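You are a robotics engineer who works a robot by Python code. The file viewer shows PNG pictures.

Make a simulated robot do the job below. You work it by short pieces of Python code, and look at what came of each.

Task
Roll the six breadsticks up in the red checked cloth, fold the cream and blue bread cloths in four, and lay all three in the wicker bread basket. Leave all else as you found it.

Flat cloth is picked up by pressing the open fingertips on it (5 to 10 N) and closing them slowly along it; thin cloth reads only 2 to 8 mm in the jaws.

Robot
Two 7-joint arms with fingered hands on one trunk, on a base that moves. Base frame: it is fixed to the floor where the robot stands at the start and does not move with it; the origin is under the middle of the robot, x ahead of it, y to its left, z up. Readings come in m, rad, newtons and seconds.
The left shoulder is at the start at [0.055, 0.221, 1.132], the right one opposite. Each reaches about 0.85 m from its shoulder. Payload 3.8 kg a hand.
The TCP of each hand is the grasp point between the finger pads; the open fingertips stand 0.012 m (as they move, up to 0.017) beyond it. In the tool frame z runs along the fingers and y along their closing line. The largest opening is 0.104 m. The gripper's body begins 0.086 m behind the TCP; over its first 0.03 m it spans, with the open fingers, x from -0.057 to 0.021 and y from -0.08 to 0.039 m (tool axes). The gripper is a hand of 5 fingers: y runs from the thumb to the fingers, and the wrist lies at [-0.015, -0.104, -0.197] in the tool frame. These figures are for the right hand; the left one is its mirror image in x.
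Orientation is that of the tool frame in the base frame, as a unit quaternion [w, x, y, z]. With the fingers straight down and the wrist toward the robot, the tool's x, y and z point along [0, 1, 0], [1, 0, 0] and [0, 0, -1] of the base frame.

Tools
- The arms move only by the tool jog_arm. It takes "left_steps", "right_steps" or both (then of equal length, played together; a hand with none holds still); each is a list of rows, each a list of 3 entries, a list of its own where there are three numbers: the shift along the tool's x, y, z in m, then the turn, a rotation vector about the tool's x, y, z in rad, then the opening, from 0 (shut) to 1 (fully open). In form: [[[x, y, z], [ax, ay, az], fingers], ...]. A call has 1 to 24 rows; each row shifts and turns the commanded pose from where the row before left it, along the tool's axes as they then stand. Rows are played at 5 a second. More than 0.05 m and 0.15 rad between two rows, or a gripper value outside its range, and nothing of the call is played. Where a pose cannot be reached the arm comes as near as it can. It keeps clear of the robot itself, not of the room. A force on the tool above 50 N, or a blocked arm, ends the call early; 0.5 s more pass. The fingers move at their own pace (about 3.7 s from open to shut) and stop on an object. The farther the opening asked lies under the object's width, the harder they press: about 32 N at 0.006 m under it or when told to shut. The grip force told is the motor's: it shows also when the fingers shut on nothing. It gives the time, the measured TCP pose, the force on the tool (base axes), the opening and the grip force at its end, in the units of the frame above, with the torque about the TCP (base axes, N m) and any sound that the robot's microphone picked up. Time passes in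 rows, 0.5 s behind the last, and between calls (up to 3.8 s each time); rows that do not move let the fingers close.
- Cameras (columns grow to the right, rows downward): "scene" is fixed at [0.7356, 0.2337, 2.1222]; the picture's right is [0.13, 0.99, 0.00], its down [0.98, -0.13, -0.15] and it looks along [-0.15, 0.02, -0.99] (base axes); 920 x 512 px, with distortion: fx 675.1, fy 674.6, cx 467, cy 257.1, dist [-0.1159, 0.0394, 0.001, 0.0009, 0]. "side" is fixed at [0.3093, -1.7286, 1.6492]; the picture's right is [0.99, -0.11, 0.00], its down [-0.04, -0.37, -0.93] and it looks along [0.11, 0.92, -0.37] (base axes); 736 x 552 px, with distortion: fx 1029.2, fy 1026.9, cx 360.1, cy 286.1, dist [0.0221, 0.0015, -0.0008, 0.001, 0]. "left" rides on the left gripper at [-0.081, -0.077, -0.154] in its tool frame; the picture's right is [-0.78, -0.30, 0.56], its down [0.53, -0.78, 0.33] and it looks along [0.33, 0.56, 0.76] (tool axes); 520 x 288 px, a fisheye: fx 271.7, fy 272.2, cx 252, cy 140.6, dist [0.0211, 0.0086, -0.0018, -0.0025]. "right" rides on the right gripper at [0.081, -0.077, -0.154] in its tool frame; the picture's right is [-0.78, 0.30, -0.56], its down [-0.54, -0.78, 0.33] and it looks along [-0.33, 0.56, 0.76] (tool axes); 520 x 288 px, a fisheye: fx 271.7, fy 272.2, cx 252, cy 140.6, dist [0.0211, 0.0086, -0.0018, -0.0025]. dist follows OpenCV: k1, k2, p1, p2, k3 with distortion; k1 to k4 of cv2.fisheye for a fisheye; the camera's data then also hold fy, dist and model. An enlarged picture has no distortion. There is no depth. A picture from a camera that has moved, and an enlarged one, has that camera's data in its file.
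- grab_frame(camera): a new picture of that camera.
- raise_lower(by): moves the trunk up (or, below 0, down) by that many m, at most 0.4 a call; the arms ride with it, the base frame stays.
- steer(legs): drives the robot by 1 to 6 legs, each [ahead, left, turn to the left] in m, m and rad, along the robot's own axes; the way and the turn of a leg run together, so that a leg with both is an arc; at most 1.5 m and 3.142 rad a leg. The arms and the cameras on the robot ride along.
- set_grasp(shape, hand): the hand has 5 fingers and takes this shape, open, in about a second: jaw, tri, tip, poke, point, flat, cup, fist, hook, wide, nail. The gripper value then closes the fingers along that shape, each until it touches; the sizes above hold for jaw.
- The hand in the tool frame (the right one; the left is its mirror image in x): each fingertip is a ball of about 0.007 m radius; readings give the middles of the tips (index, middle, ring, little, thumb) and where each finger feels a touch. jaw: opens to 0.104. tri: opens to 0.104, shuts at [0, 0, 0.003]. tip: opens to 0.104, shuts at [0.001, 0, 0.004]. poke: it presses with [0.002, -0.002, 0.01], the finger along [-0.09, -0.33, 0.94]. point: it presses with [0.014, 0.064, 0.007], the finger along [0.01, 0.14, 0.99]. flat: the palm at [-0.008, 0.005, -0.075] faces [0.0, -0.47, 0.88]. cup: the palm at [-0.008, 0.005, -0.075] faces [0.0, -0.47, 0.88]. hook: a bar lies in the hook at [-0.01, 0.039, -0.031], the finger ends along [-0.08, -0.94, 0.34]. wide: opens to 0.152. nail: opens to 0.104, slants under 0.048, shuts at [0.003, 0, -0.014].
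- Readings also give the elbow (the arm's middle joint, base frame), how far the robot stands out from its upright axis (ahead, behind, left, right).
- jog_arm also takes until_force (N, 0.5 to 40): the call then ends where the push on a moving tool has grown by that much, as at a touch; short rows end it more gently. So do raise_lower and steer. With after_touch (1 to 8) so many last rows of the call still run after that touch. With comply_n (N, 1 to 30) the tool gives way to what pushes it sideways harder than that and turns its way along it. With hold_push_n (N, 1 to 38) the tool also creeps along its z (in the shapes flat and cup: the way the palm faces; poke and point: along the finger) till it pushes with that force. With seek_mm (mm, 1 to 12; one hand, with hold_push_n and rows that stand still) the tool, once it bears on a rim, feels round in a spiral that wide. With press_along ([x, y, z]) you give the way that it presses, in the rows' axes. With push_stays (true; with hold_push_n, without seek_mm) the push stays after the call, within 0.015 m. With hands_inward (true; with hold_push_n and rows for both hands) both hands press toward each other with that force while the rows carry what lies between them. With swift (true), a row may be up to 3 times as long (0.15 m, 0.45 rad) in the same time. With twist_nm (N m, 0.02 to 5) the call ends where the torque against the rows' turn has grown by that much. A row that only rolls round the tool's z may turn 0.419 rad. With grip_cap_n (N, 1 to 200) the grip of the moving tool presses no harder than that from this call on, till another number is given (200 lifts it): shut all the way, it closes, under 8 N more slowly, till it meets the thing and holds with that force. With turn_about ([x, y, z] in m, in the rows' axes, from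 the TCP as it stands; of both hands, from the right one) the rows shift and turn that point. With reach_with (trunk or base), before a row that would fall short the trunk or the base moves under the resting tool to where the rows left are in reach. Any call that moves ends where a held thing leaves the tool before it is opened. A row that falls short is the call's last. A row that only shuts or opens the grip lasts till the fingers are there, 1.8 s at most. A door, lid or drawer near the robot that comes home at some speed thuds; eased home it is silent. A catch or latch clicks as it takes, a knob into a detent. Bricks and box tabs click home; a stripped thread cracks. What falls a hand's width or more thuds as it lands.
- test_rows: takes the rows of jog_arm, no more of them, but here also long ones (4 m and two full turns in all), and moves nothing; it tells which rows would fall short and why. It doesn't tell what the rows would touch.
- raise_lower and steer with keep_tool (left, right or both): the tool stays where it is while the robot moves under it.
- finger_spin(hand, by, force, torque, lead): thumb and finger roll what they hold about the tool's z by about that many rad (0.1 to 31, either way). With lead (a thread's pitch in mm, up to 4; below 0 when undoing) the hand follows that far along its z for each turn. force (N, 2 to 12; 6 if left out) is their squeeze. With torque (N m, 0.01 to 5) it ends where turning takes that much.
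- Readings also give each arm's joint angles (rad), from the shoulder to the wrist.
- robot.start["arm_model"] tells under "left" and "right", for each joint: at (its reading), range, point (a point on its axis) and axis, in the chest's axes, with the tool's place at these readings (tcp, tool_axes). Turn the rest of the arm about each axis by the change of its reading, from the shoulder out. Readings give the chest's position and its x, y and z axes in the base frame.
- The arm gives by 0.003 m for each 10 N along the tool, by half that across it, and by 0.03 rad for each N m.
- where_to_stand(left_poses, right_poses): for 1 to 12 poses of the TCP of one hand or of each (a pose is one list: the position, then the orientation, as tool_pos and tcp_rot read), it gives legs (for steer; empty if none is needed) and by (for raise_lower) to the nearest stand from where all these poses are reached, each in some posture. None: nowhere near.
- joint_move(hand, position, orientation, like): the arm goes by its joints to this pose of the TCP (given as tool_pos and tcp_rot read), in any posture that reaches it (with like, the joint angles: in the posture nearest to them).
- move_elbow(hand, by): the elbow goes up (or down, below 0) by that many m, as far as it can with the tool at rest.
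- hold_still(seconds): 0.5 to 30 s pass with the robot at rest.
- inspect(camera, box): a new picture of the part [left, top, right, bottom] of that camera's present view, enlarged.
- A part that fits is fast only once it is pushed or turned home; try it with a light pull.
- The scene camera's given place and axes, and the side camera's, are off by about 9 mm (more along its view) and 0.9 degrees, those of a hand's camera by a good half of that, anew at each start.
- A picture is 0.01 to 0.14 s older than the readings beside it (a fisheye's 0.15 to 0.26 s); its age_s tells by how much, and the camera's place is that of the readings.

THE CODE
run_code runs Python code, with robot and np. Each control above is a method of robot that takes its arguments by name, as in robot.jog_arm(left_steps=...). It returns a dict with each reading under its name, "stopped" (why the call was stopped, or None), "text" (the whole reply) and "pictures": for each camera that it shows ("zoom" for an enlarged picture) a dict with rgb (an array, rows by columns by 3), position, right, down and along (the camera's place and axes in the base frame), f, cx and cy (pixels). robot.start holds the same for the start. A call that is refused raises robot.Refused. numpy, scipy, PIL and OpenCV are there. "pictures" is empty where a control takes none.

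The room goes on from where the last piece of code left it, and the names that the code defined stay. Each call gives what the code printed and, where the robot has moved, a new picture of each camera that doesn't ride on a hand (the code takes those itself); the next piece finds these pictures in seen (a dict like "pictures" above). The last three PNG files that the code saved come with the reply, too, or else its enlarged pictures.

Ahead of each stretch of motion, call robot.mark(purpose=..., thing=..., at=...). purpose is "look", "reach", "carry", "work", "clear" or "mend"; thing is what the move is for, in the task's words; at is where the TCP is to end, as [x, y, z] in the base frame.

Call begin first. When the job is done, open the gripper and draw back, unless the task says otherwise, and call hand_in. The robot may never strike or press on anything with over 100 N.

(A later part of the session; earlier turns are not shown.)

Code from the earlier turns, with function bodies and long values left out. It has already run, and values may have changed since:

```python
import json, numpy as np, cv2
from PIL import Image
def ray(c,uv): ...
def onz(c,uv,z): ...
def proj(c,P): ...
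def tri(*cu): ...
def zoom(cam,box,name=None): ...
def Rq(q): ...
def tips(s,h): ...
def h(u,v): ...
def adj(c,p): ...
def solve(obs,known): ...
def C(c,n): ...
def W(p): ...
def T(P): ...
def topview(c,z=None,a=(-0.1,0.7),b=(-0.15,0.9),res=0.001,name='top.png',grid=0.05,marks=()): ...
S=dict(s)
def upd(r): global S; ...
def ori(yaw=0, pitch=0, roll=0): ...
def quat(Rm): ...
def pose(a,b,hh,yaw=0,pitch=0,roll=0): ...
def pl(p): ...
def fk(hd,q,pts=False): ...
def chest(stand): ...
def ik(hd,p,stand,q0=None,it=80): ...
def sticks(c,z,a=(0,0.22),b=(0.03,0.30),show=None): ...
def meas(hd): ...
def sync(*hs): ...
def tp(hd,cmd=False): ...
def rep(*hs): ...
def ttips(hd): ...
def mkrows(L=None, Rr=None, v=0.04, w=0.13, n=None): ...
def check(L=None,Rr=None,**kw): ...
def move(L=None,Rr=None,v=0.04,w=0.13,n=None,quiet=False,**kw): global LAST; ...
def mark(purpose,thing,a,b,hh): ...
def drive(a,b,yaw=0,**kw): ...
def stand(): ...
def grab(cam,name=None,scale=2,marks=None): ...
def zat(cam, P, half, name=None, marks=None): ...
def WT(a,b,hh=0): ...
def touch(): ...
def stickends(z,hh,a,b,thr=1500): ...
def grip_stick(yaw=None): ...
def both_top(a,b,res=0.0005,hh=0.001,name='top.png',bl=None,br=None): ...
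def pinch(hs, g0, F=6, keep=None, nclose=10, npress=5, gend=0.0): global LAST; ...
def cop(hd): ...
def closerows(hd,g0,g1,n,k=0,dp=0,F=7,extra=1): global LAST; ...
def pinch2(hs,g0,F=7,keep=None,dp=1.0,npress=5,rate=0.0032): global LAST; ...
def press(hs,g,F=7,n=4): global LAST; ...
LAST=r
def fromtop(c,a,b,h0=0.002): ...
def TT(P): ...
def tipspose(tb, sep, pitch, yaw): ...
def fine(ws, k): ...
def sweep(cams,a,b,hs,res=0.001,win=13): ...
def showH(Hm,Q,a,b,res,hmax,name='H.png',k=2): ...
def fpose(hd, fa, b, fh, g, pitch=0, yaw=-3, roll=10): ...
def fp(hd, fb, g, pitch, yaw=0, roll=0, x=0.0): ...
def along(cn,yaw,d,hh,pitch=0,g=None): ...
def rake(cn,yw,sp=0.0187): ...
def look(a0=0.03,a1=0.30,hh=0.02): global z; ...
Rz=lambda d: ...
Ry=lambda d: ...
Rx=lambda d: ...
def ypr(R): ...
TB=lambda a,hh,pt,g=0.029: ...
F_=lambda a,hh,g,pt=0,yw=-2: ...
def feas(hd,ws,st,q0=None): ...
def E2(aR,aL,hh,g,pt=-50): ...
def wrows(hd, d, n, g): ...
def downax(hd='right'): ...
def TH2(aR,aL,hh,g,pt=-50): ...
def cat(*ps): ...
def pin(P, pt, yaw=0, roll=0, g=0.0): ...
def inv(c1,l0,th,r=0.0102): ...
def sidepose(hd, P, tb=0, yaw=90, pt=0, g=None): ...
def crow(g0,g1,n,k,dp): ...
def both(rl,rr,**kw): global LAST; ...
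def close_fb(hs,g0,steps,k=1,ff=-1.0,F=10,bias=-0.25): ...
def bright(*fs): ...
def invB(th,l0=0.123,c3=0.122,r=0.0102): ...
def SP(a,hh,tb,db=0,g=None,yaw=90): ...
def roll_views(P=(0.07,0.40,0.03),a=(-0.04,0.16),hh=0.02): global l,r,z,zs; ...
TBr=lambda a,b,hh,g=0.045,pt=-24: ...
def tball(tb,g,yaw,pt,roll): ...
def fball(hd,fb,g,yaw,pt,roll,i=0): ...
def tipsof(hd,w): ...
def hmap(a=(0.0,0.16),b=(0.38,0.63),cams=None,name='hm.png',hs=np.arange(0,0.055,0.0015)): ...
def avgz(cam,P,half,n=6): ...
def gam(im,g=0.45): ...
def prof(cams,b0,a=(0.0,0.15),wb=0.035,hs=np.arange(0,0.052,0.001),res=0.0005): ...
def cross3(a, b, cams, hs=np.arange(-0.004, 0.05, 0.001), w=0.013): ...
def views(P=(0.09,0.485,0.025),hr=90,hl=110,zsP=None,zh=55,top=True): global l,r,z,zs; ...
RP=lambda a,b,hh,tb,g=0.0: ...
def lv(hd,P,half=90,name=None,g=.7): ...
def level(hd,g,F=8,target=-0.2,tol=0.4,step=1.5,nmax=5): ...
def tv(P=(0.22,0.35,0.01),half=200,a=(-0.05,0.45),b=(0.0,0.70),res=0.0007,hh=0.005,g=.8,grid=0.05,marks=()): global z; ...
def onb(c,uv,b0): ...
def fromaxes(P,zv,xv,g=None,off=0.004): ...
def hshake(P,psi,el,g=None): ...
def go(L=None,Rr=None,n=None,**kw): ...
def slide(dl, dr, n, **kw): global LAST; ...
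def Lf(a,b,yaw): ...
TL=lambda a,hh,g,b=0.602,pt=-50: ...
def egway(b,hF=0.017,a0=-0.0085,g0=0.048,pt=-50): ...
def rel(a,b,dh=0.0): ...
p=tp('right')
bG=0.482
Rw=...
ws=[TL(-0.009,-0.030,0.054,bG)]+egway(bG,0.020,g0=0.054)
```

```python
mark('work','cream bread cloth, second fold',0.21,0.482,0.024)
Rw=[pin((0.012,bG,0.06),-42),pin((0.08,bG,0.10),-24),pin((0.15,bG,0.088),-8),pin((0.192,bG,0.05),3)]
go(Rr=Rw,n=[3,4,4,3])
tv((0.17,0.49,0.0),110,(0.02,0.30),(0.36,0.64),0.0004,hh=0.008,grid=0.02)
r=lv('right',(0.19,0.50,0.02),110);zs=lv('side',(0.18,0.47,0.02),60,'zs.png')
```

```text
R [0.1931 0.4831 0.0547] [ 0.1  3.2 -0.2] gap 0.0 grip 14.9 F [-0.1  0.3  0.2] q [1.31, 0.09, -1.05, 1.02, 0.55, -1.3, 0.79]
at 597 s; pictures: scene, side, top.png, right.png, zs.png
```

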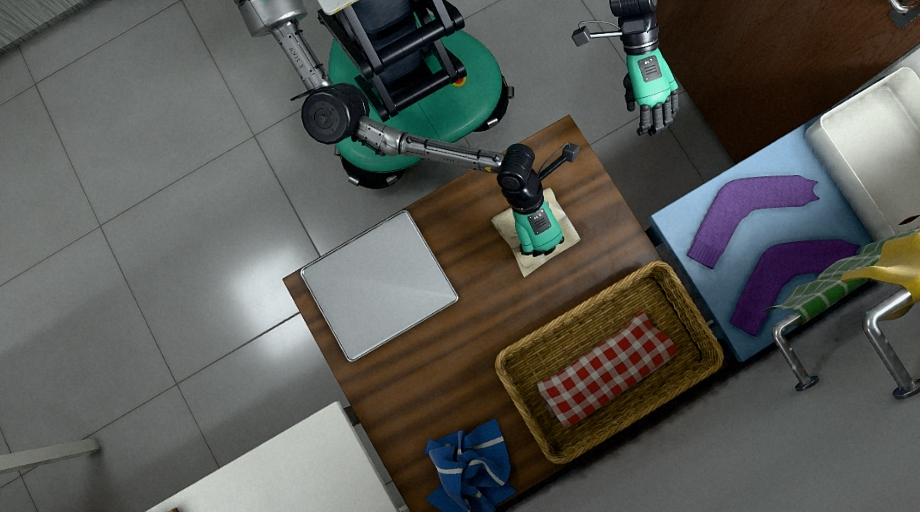

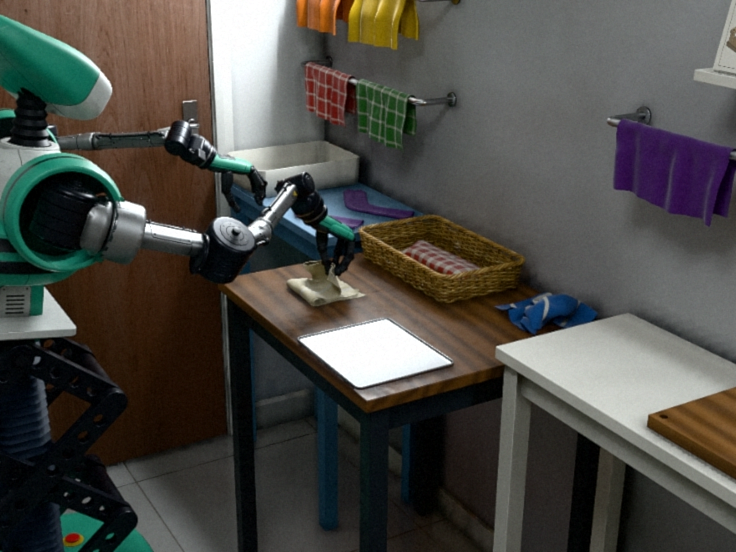

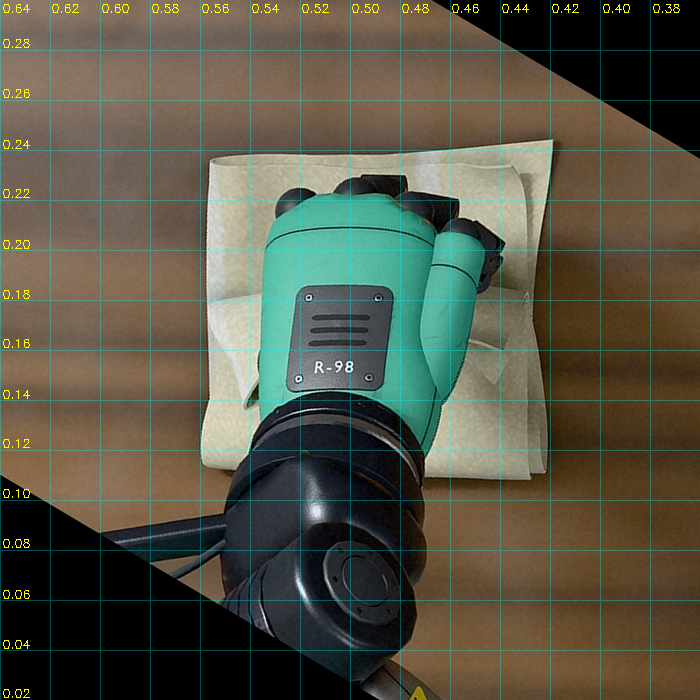

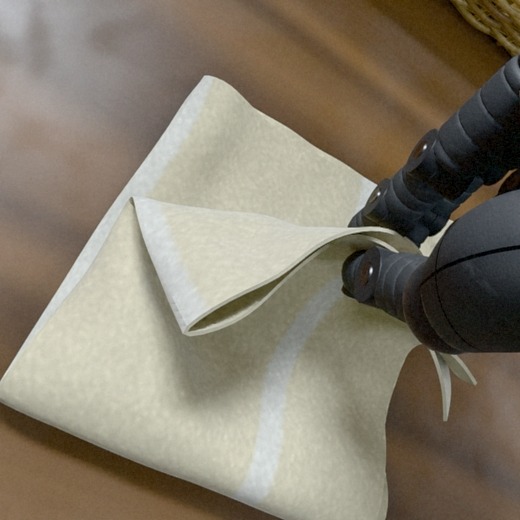

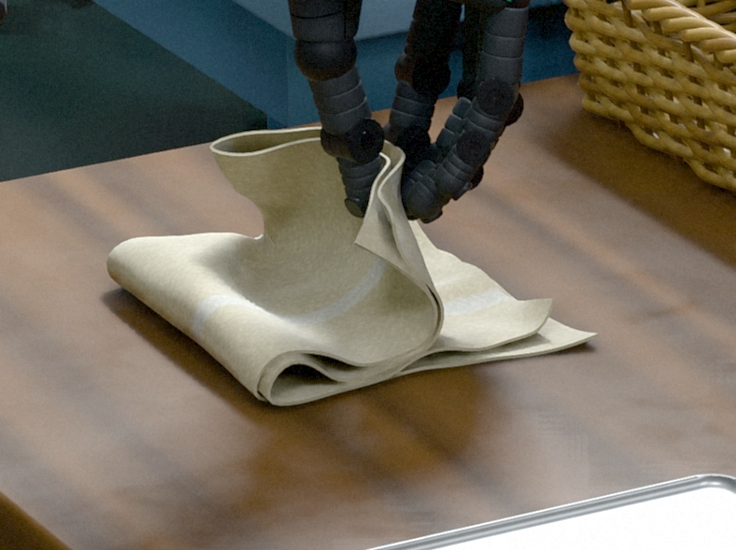

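```python
rep()
import inspect as _i
views((0.18,0.49,0.03))
```

```text
L [0.1103 0.7366 0.1492] [ -9.9 -14.8   0. ] gap 0.038 grip 0.2 F [0.2 0.7 0.1] q [1.27, 1.21, -1.1, 1.96, 0.91, -0.91, 0.7]
R [0.1931 0.4831 0.0547] [ 0.1  3.2 -0.2] gap 0.0 grip 14.9 F [-0.1  0.3  0.2] q [1.31, 0.09, -1.05, 1.02, 0.55, -1.3, 0.79]
at 597 s; pictures: v.png, zs.png, top.png
```

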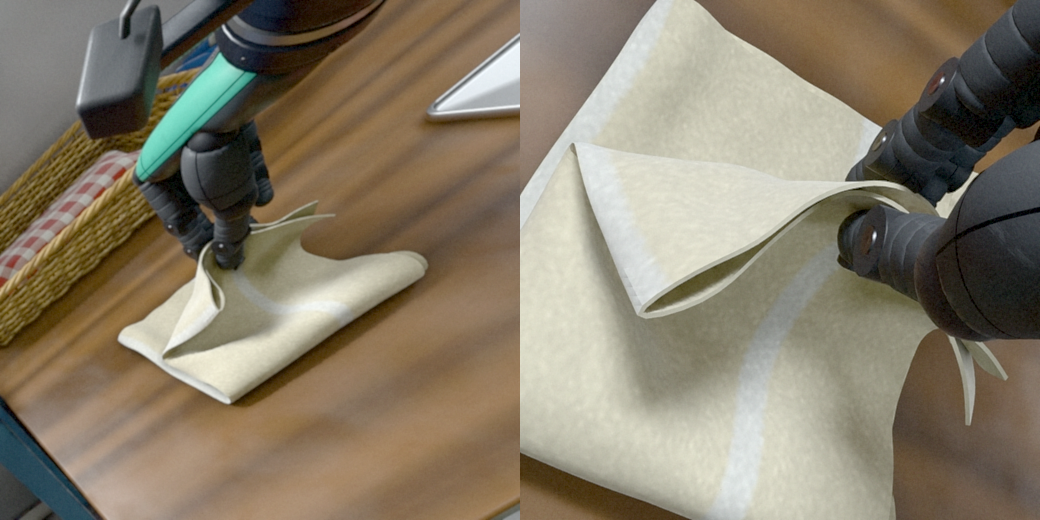

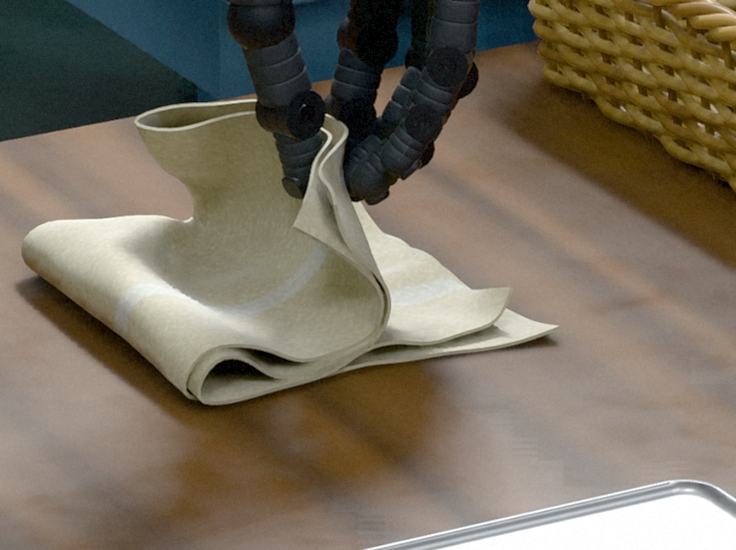

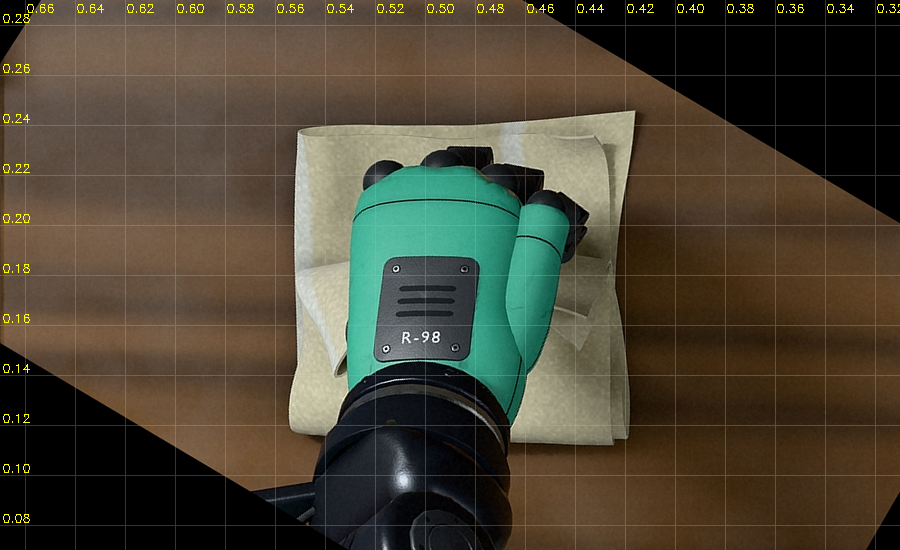

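```python
print(robot.start['arm_model']['right'])
for pt in (15,20,25,30,40):
    out,_=mkrows(None,[pin((0.213,0.482,0.026),pt)],n=[6])
    t=robot.test_rows(**{k+'_steps':x for k,x in out.items()})['text']
    print(pt,t.split('fingertips at')[0][:300])
```

```text
{'at': [1.43361, 0.75328, -1.01561, 2.13855, -2.20138, 1.75283, -2.00852], 'range': [[-1.15192, 2.96706], [-0.40143, 2.56563], [-2.56563, 2.56563], [0.03491, 2.51327], [-2.86234, 2.86234], [-2.00713, 2.00713], [-3.00197, 3.00197]], 'point': [[0.0397, -0.1521, 0.0002], [0.0397, -0.2212, 0.0002], [0.103, -0.2811, -0.0085], [0.2699, -0.4026, -0.0158], [0.3147, -0.3163, 0.0336], [0.3499, -0.1177, 0.1288], [0.3894, -0.1175, 0.0906]], 'axis': [[0.0, -1.0, 0.0], [-0.1365, 0.0, -0.9906], [0.7227, -0.684, -0.0996], [-0.2412, -0.3846, 0.891], [0.1575, 0.8905, 0.427], [-0.6312, 0.4233, -0.65], [0.7184, 0.0032, -0.6956]], 'slides': [False, False, False, False, False, False, False], 'tcp': [0.4836, -0.102, -0.0498], 'tool_axes': [[-0.0028, 1.0, 0.0017], [0.9879, 0.0025, 0.1551], [0.1551, 0.0021, -0.9879]]}
15 right hand would fall short: row 6 (row 6: the arm is stretched; short by 0.005 m and 0.035 rad; the last pose is in reach with the trunk moved by -0.15 m; with reach_with the robot looks for a place from which the rows are in reach)
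right 
20 right hand would fall short: row 5, 6 (row 5: the arm is stretched; short by 0.005 m and 0.035 rad; the last pose is in reach with the trunk moved by -0.1 m; with reach_with the robot looks for a place from which the rows are in reach)
right 
25 right hand would fall short: row 4, 5, 6 (row 4: the arm is stretched; short by 0.004 m and 0.035 rad; the last pose is in reach with the trunk moved by -0.15 m; with reach_with the robot looks for a place from which the rows are in reach)
right 
30 right hand would fall short: row 4, 5, 6 (row 4: the arm is stretched; short by 0.006 m and 0.07 rad; the last pose is in reach with the trunk moved by -0.2 m; with reach_with the robot looks for a place from which the rows are in reach)
right 
40 right hand would fall short: row 3, 4, 5, 6 (row 3: the arm is stretched; short by 0.005 m and 0.087 rad; no clear posture reaches the last pose from here; it does with the base 0.1 m ahead and 0.0 to the left and the trunk moved by -0.15; with reach_with the robot looks for a place from which the r
at 597 s; pictures: scene, side
```

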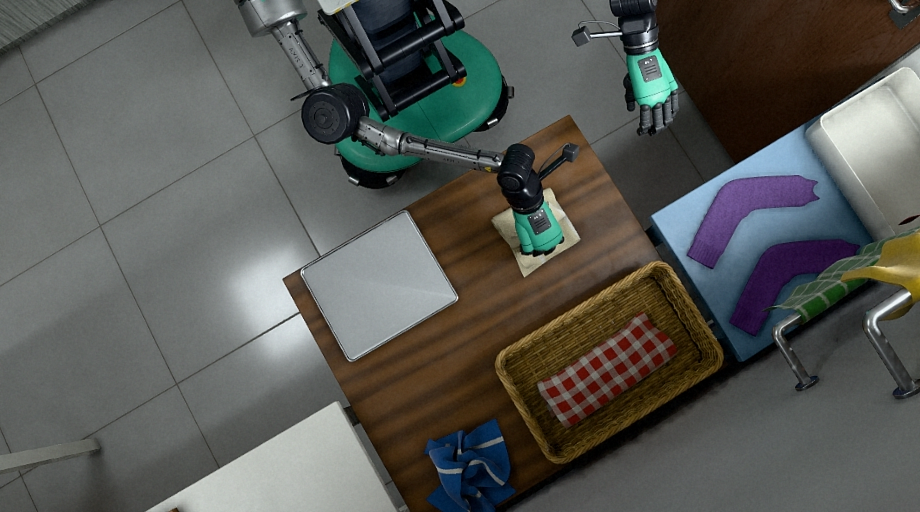

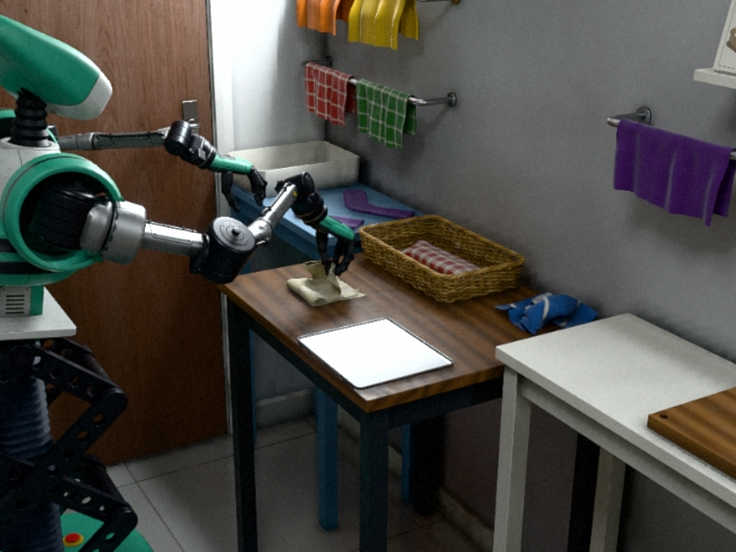

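```python
mark('work','cream bread cloth',0.24,0.482,0.06)
ws=rel(0.211,0.482,0.004);ws[0]=pin((0.211,0.482,0.023),10);ws[1]=tball((0.207,0.482,0.026),0.03,0,4,0)
go(Rr=ws[:4],n=[3,4,3,3])
views((0.19,0.49,0.02))
```

```text
R [0.2667 0.4825 0.0378] [ -0.1 -12.2  -0.3] gap 0.039 grip 0.1 F [-0.3 -0.1 -0.3] q [1.43, 0.02, -1.36, 0.73, 0.54, -0.88, 0.98]
at 600 s; pictures: scene, side, v.png, zs.png, top.png
```

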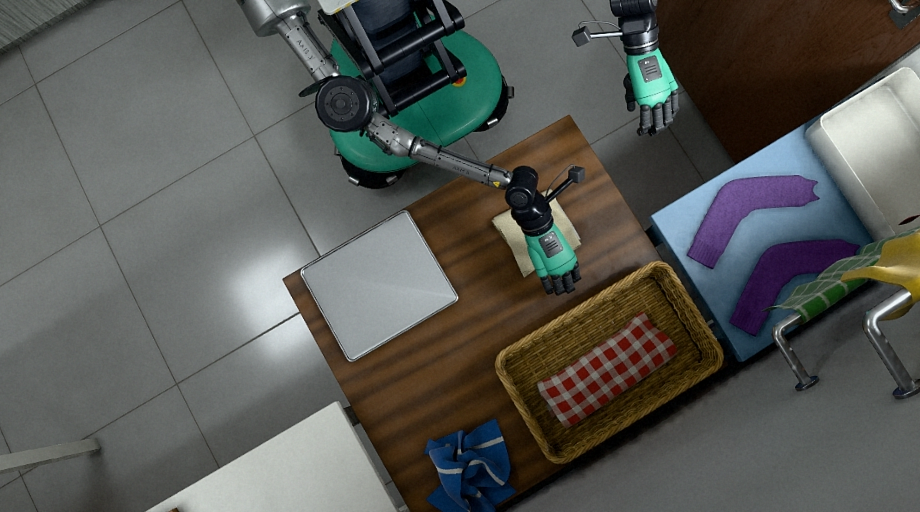

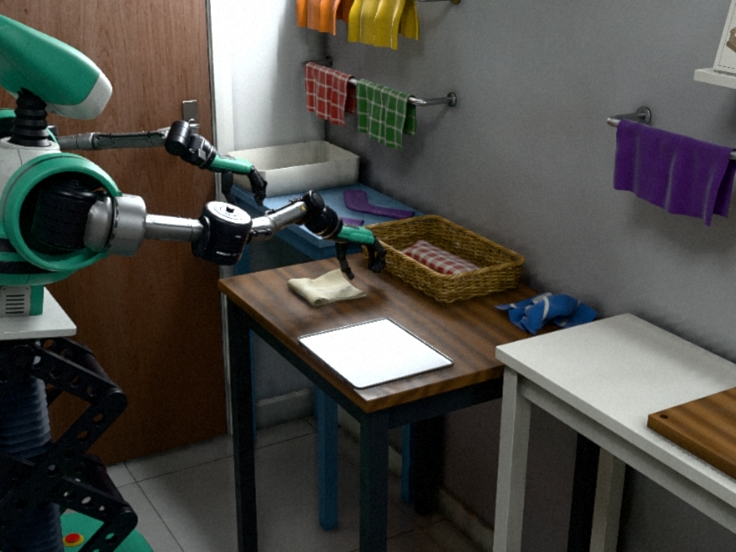

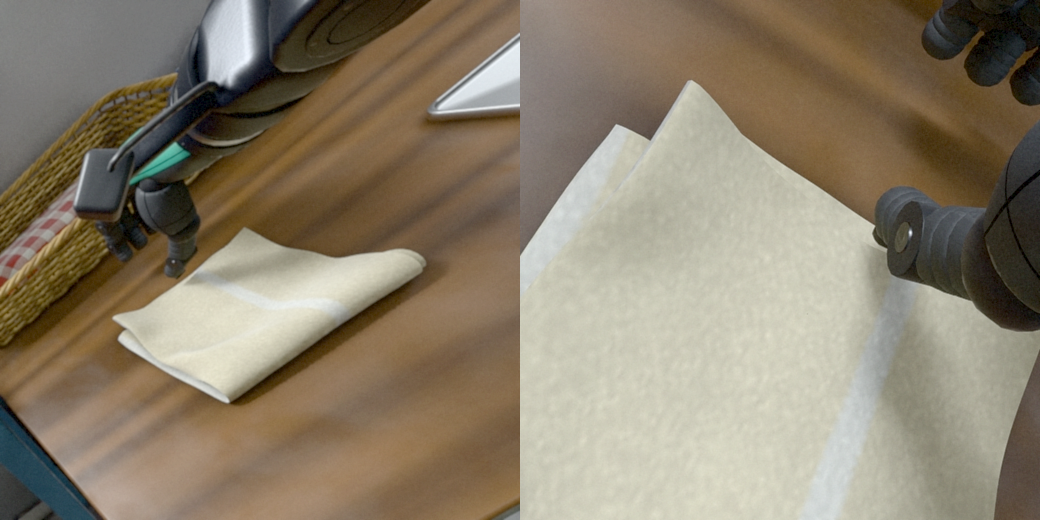

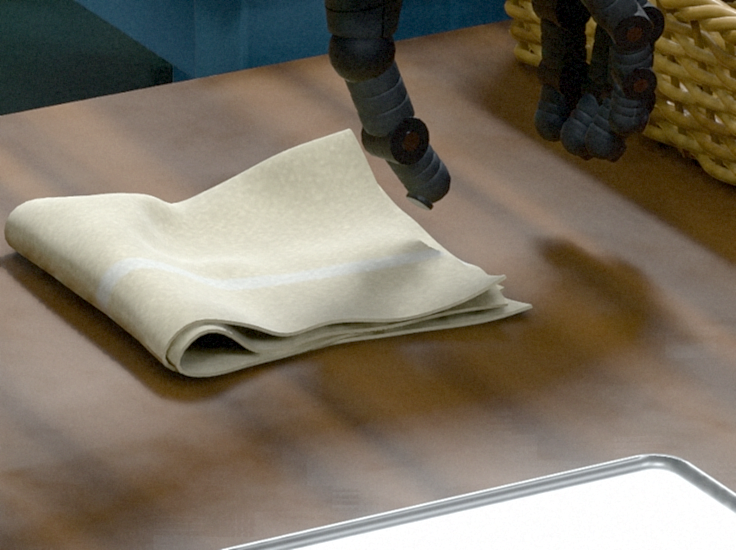

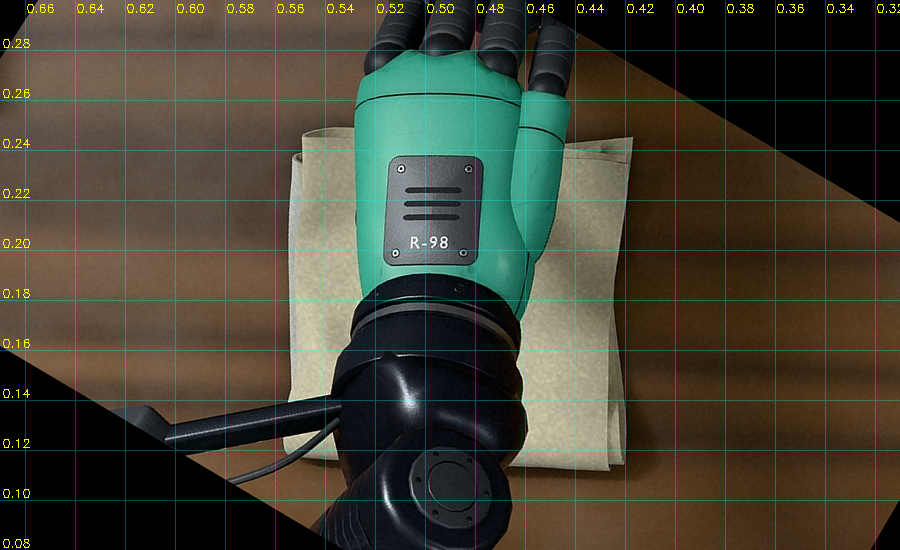

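```python
import os, linecache
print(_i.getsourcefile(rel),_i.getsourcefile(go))
print(sorted(os.listdir('.'))[:100])
tv((0.46,0.47,0.02),170,(0.30,0.62),(0.24,0.70),0.0005,hh=0.025,grid=0.02)
zs=zat('side',WT(0.48,0.45,0.03),70);Image.fromarray(gam(zs['rgb'],.7)).save('zs.png')
```

```text
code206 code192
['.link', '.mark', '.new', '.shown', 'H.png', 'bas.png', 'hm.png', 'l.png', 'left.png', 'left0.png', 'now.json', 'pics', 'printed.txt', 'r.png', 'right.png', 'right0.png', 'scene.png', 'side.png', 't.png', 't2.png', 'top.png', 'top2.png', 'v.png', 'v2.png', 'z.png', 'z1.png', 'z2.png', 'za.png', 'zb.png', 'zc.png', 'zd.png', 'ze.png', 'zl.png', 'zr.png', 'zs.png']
at 600 s; pictures: top.png, zs.png
```

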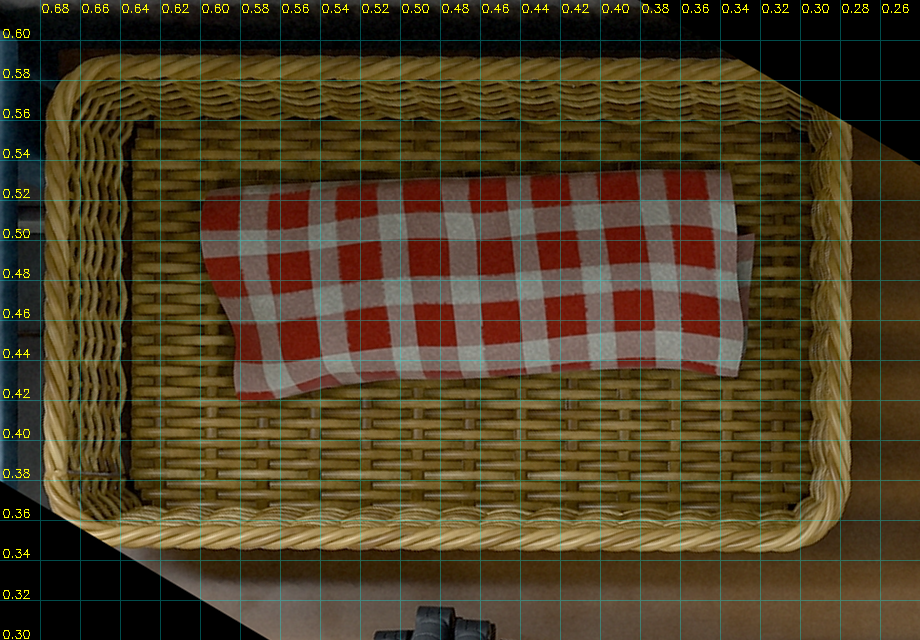

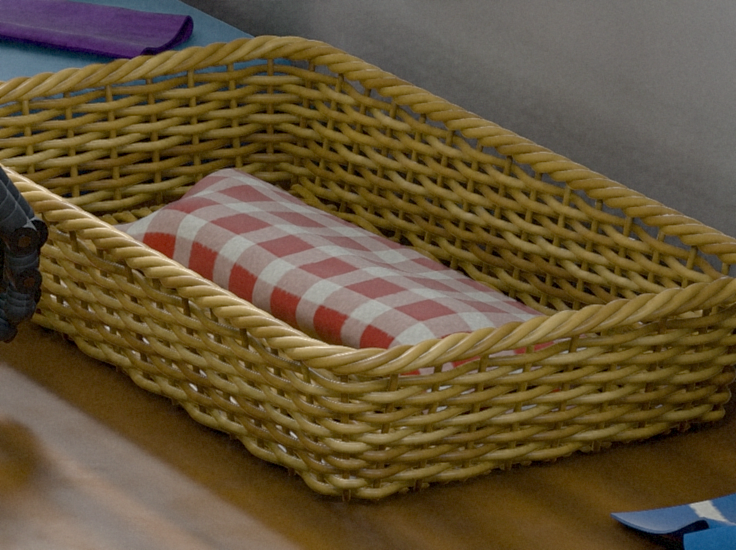

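```python
ks=sorted([k for k in linecache.cache if k.startswith('code')],key=lambda k:int(k[4:]))
mark('reach','folded cream bread cloth',0.188,0.49,0.02)
go(Rr=[(0.245,0.486,0.05,0,-7,0,0.05),(0.195,0.492,0.04,0,-1,0),(0.188,0.493,0.025,0,-0.5,0)],n=[2,3,2])
press(['right'],0.05,F=5,n=3)
views((0.18,0.49,0.02))
```

```text
R [0.1877 0.4938 0.0251] [-0.  -0.5 -0.2] gap 0.0486 grip 0.1 F [-0.   0.4  0. ] q [1.39, 0.15, -1.35, 1.07, 0.66, -1.16, 1.0]
R [0.1885 0.4938 0.0186] [-0.  -0.5 -0.2] gap 0.0486 grip 0.1 F [ 0.2 -0.3  0.1] q [1.38, 0.15, -1.35, 1.06, 0.65, -1.14, 1.0]
[ 0.0787 -0.0318 -0.0006] [[0.0058, 0.0319, 0.0041], [-0.011, 0.0319, 0.0045], [-0.0267, 0.0318, 0.0002], [-0.0429, 0.0344, -0.0112], [0.0008, -0.0328, 0.0031]]
[]
at 603 s; pictures: scene, side, v.png, zs.png, top.png
```

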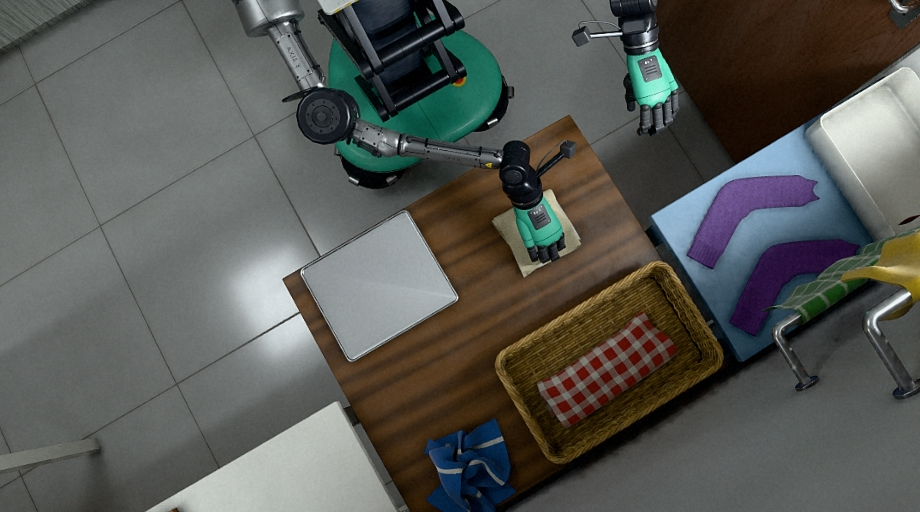

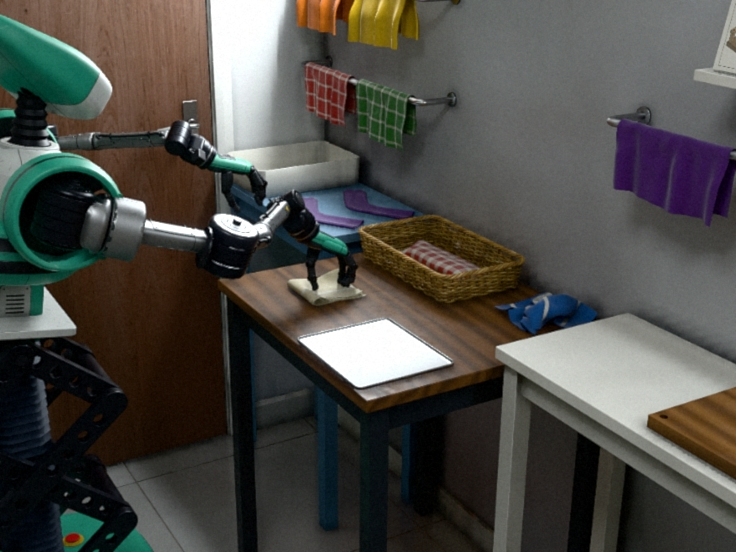

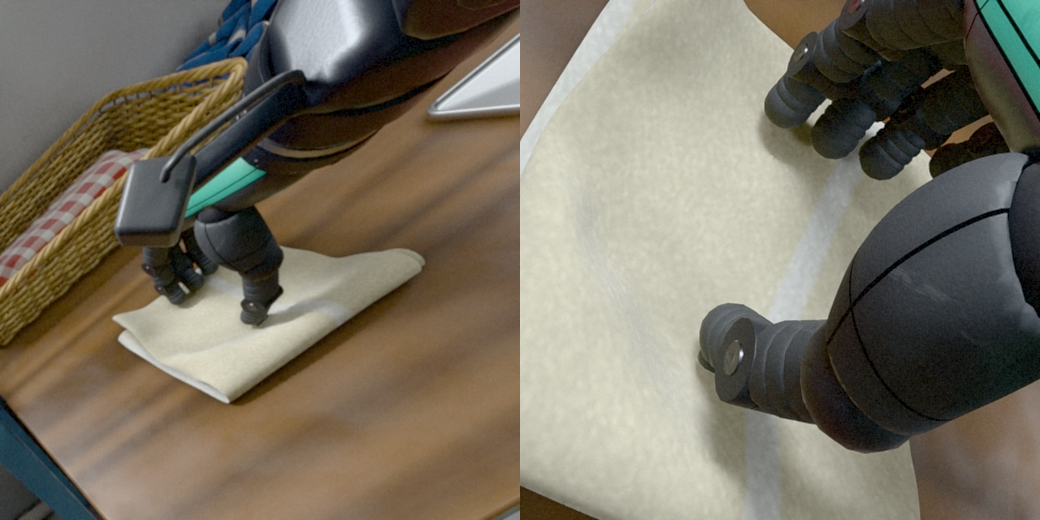

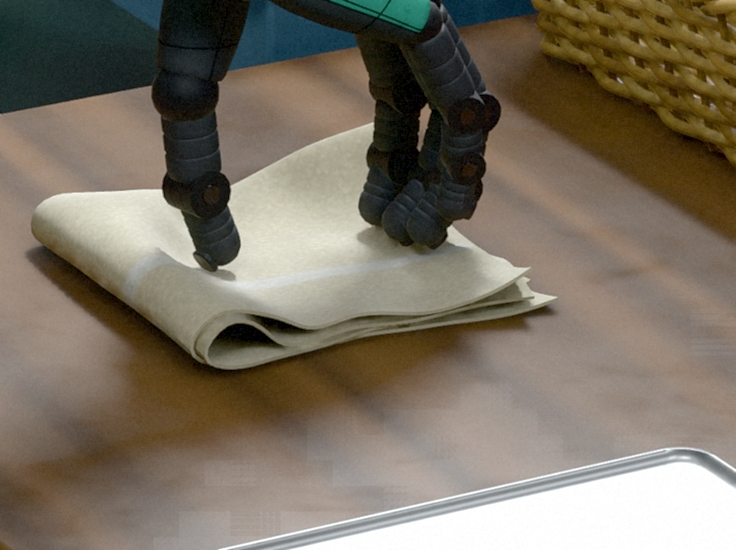

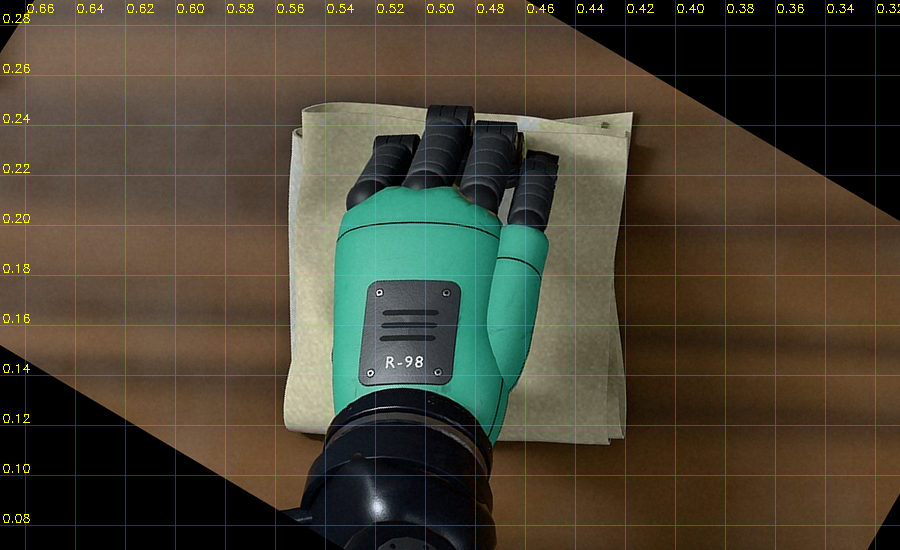

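```python
mark('carry','folded cream bread cloth',0.05,0.493,0.015)
both(None,wrows('right',(0,0,0),3,0.05),hold_push_n=4)
if LAST['right_force'][2]>2 if 'right_force' in LAST else True:
    both(None,wrows('right',(-0.025,0,0),3,0.05),hold_push_n=4)
views((0.16,0.49,0.015))
```

```text
R [0.1885 0.4935 0.0163] [-0.  -0.8 -0.2] gap 0.0489 grip 0.1 F [-0.3 -0.5  3.1] q [1.37, 0.15, -1.35, 1.05, 0.64, -1.14, 1.01]
[]
[array([0.0022, 0.036 , 0.0005])]
R [0.164  0.4934 0.0162] [-0.  -1.  -0.2] gap 0.0494 grip 0.1 F [ 1.8 -0.   5.1] q [1.35, 0.22, -1.36, 1.21, 0.61, -1.2, 1.08]
[]
[array([-0.0025,  0.016 ,  0.0003])]
at 605 s; pictures: scene, side, v.png, zs.png, top.png
```

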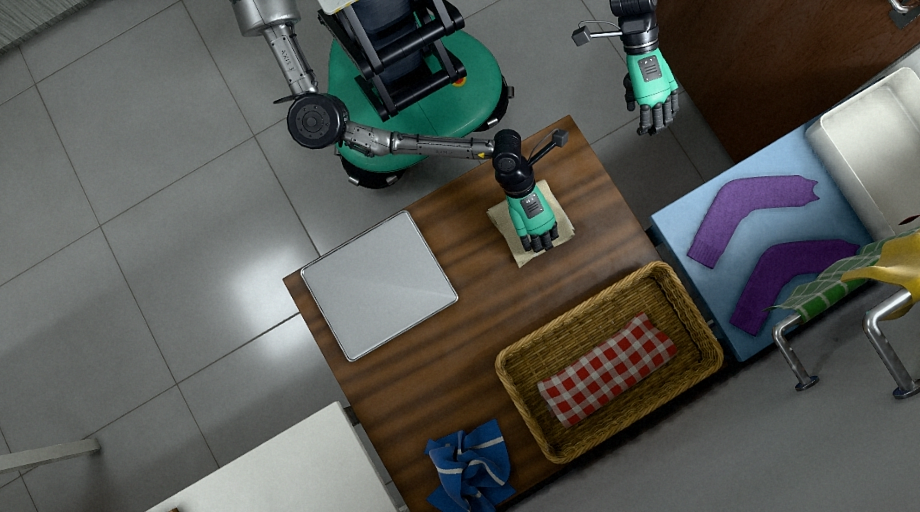

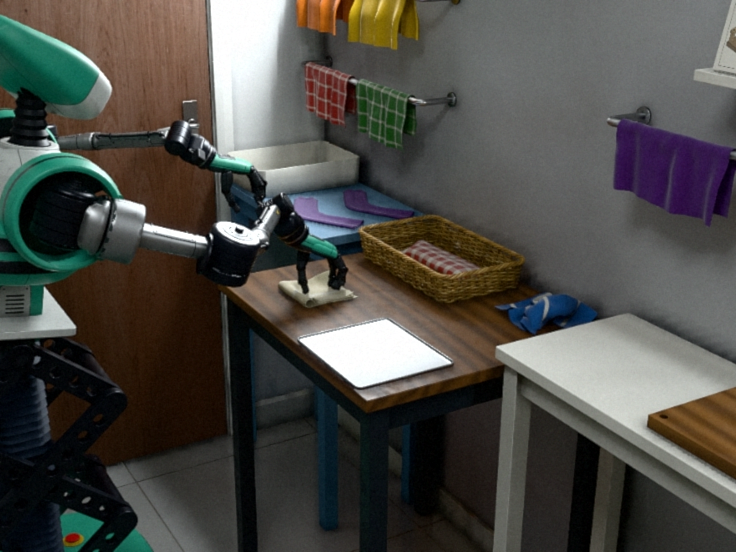

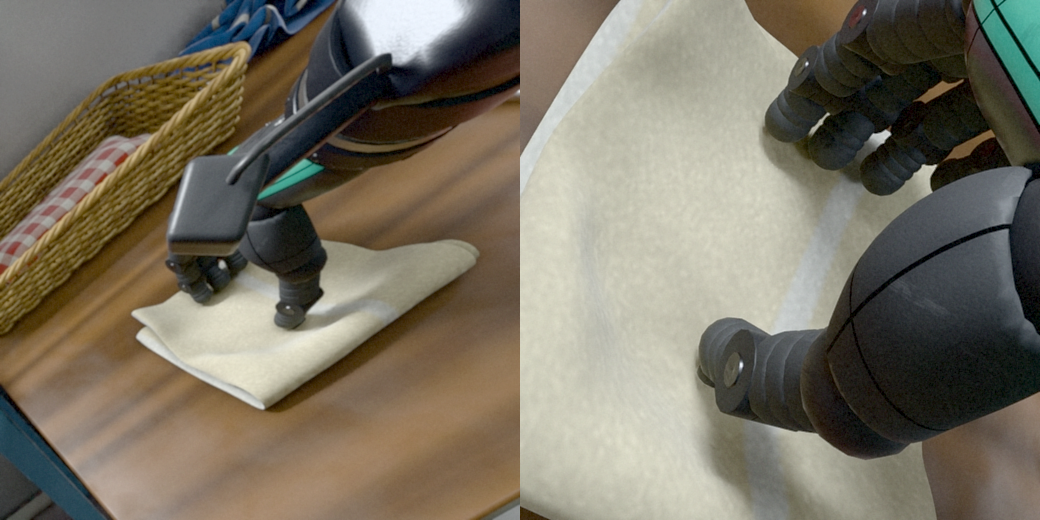

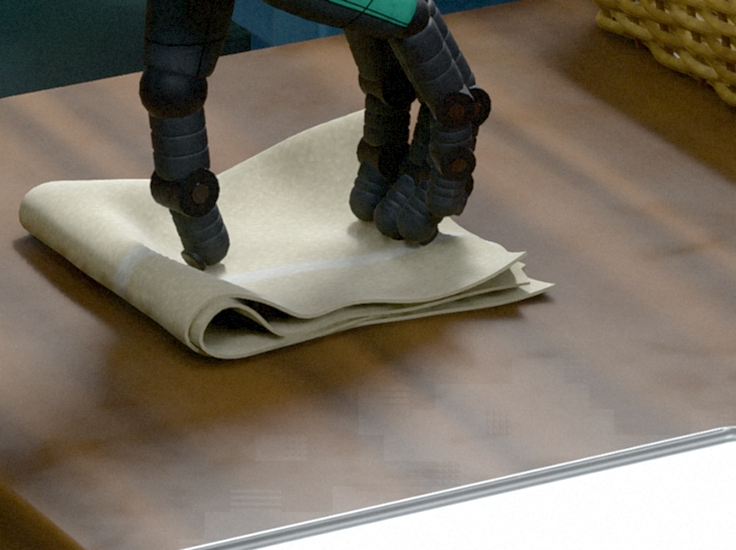

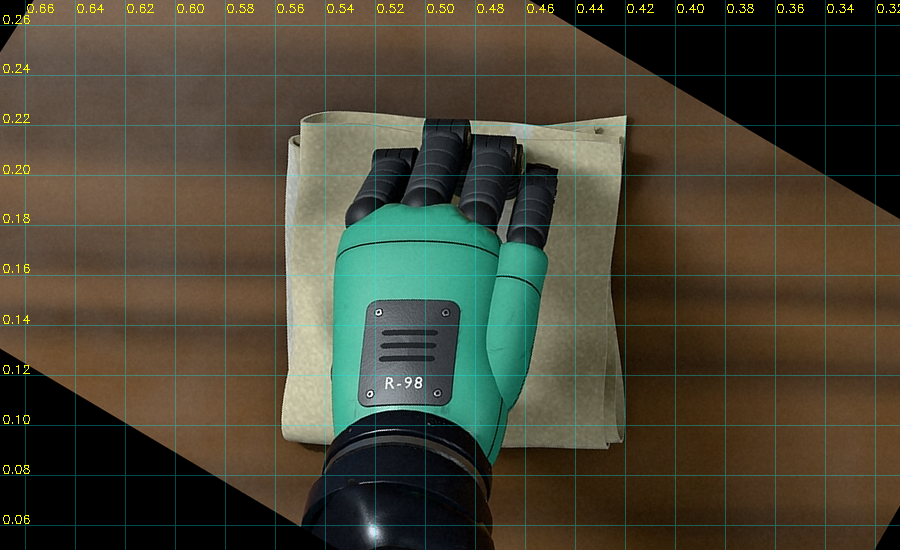

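```python
slide(None,(-0.12,0,0),9,hold_push_n=4,press_along=downax('right'))
p=tp('right');print(p)
mark('reach','folded cream bread cloth',-0.01,0.488,0.01)
go(Rr=[(p[0],p[1],0.035,0,-2,0,0.058)],n=[2]);sync()
views((0.03,0.49,0.012))
```

```text
R [0.0442 0.4934 0.0151] [-0.  -0.8 -0.2] gap 0.0497 grip 0.0 F [1.3 0.2 4.1] q [1.23, 0.41, -1.38, 1.76, 0.48, -1.46, 1.31]
[]
[array([0.0033, 0.0173, 0.0002])]
[ 0.0442  0.4934  0.0151 -0.0427 -0.7939 -0.1615]
R [0.0435 0.4933 0.033 ] [ 0.1 -1.9  0. ] gap 0.0593 grip 0.2 F [ 0.1 -0.5 -0.3] q [1.24, 0.42, -1.36, 1.8, 0.49, -1.49, 1.31]
at 608 s; pictures: scene, side, v.png, zs.png, top.png
```

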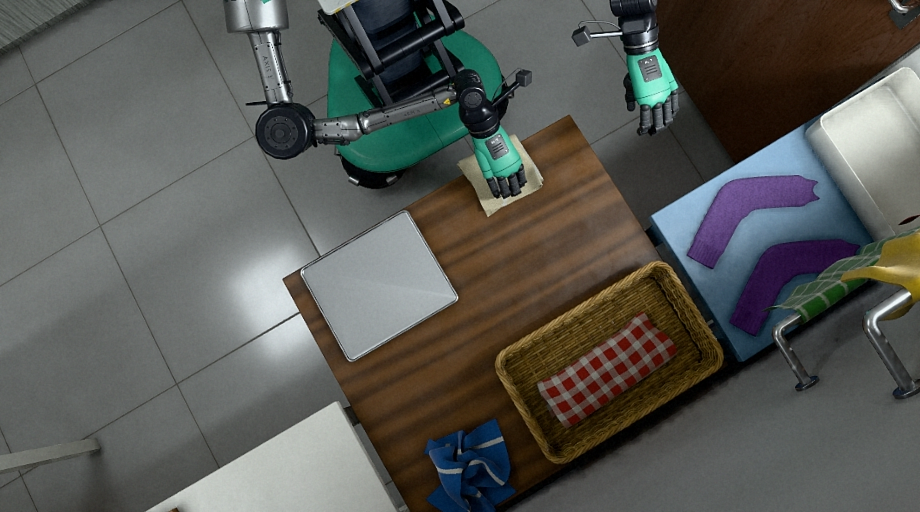

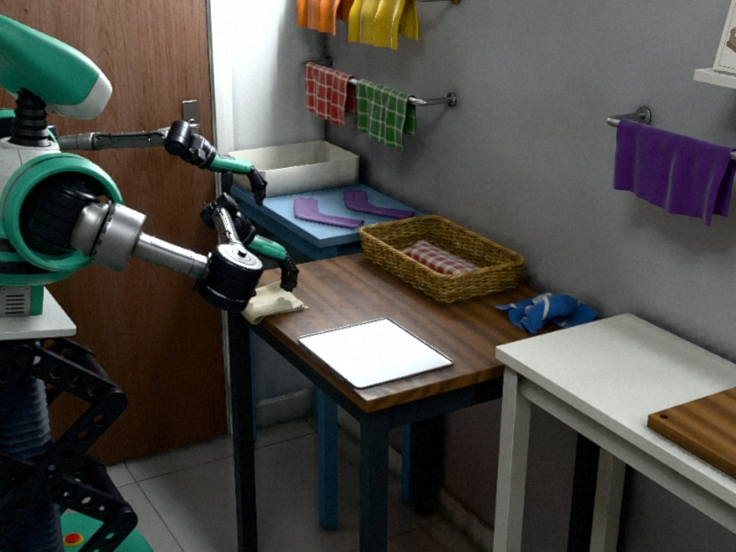

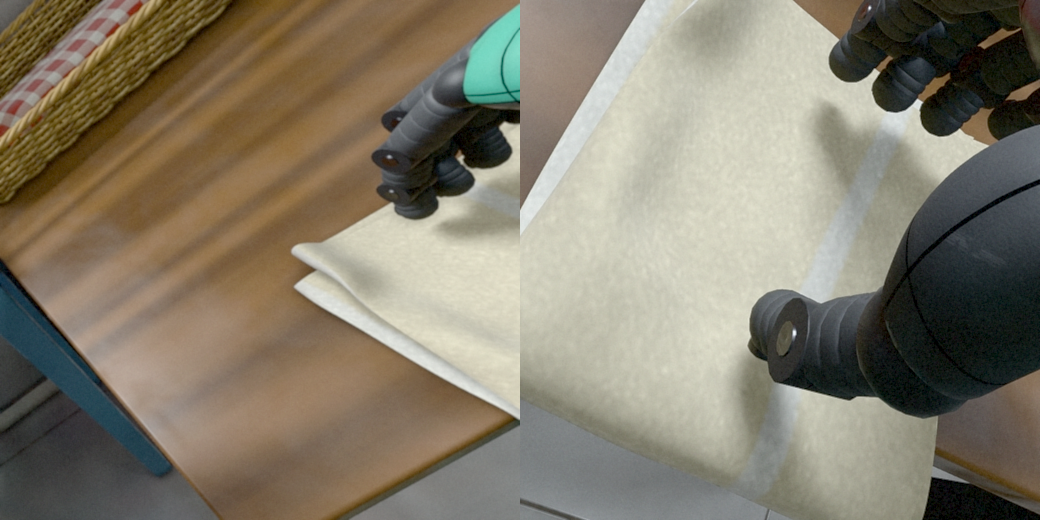

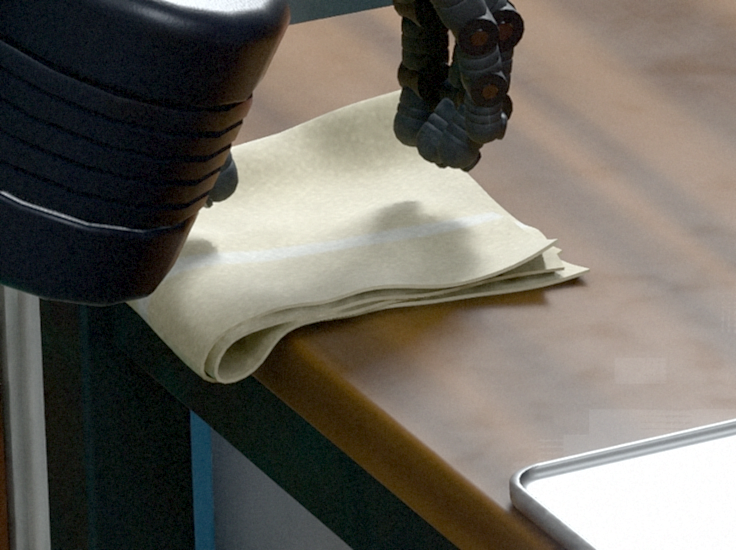

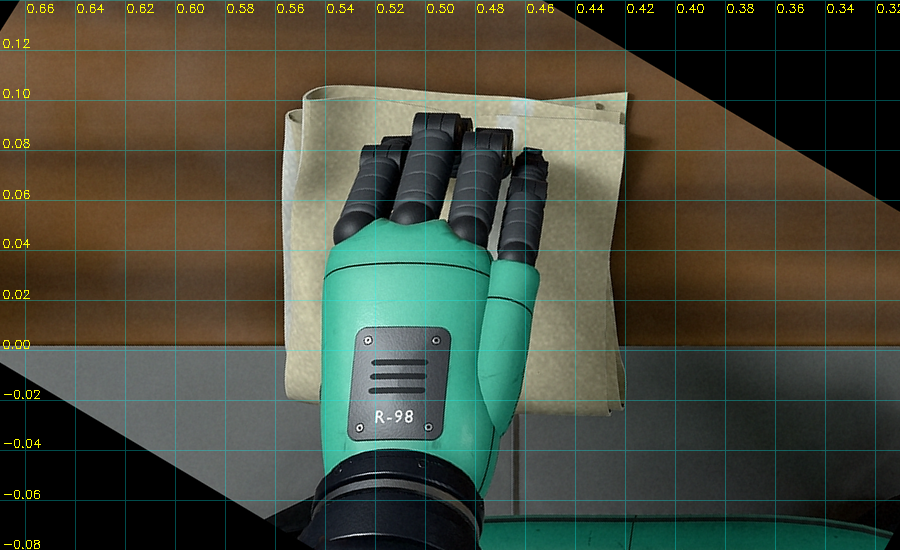

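```python
b_=0.49
ws=[tball((-0.03,b_,0.032),0.058,0,-18,0),tball((-0.049,b_,0.012),0.058,0,-40,0),tball((-0.046,b_,-0.024),0.058,0,-50,0),tball((-0.03,b_,-0.031),0.058,0,-50,0),tball((-0.0095,b_,-0.03),0.058,0,-50,0)]
for w_ in ws: print(np.round(tipsof('right',w_),3).tolist())
go(Rr=ws,n=[3,3,2,1,2]);print(ttips('right'))
views((0.01,0.49,0.008))
```

```text
[[0.039, 0.496, 0.053], [0.039, 0.479, 0.053], [0.039, 0.462, 0.057], [0.035, 0.448, 0.071], [-0.031, 0.49, 0.032]]
[[0.007, 0.496, 0.058], [0.007, 0.479, 0.058], [0.005, 0.462, 0.061], [-0.003, 0.448, 0.073], [-0.05, 0.49, 0.011]]
[[0.001, 0.496, 0.031], [0.001, 0.479, 0.031], [-0.001, 0.462, 0.034], [-0.011, 0.448, 0.044], [-0.047, 0.49, -0.025]]
[[0.017, 0.496, 0.024], [0.017, 0.479, 0.024], [0.015, 0.462, 0.027], [0.005, 0.448, 0.037], [-0.031, 0.49, -0.032]]
[[0.038, 0.496, 0.025], [0.038, 0.479, 0.025], [0.035, 0.462, 0.028], [0.025, 0.448, 0.038], [-0.01, 0.49, -0.031]]
R [ 0.0115  0.4902 -0.0012] [ -0.1 -49.8  -0. ] gap 0.059 grip 0.0 F [ 0.  -0.2 -0.4] q [1.09, 0.42, -1.86, 1.86, -0.67, -1.62, 1.86]
[[ 0.0372  0.4961  0.0232]
 [ 0.0379  0.4791  0.0236]
 [ 0.0346  0.4626  0.0262]
 [ 0.0271  0.447   0.0351]
 [-0.01    0.4905 -0.0313]]
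at 611 s; pictures: scene, side, v.png, zs.png, top.png
```

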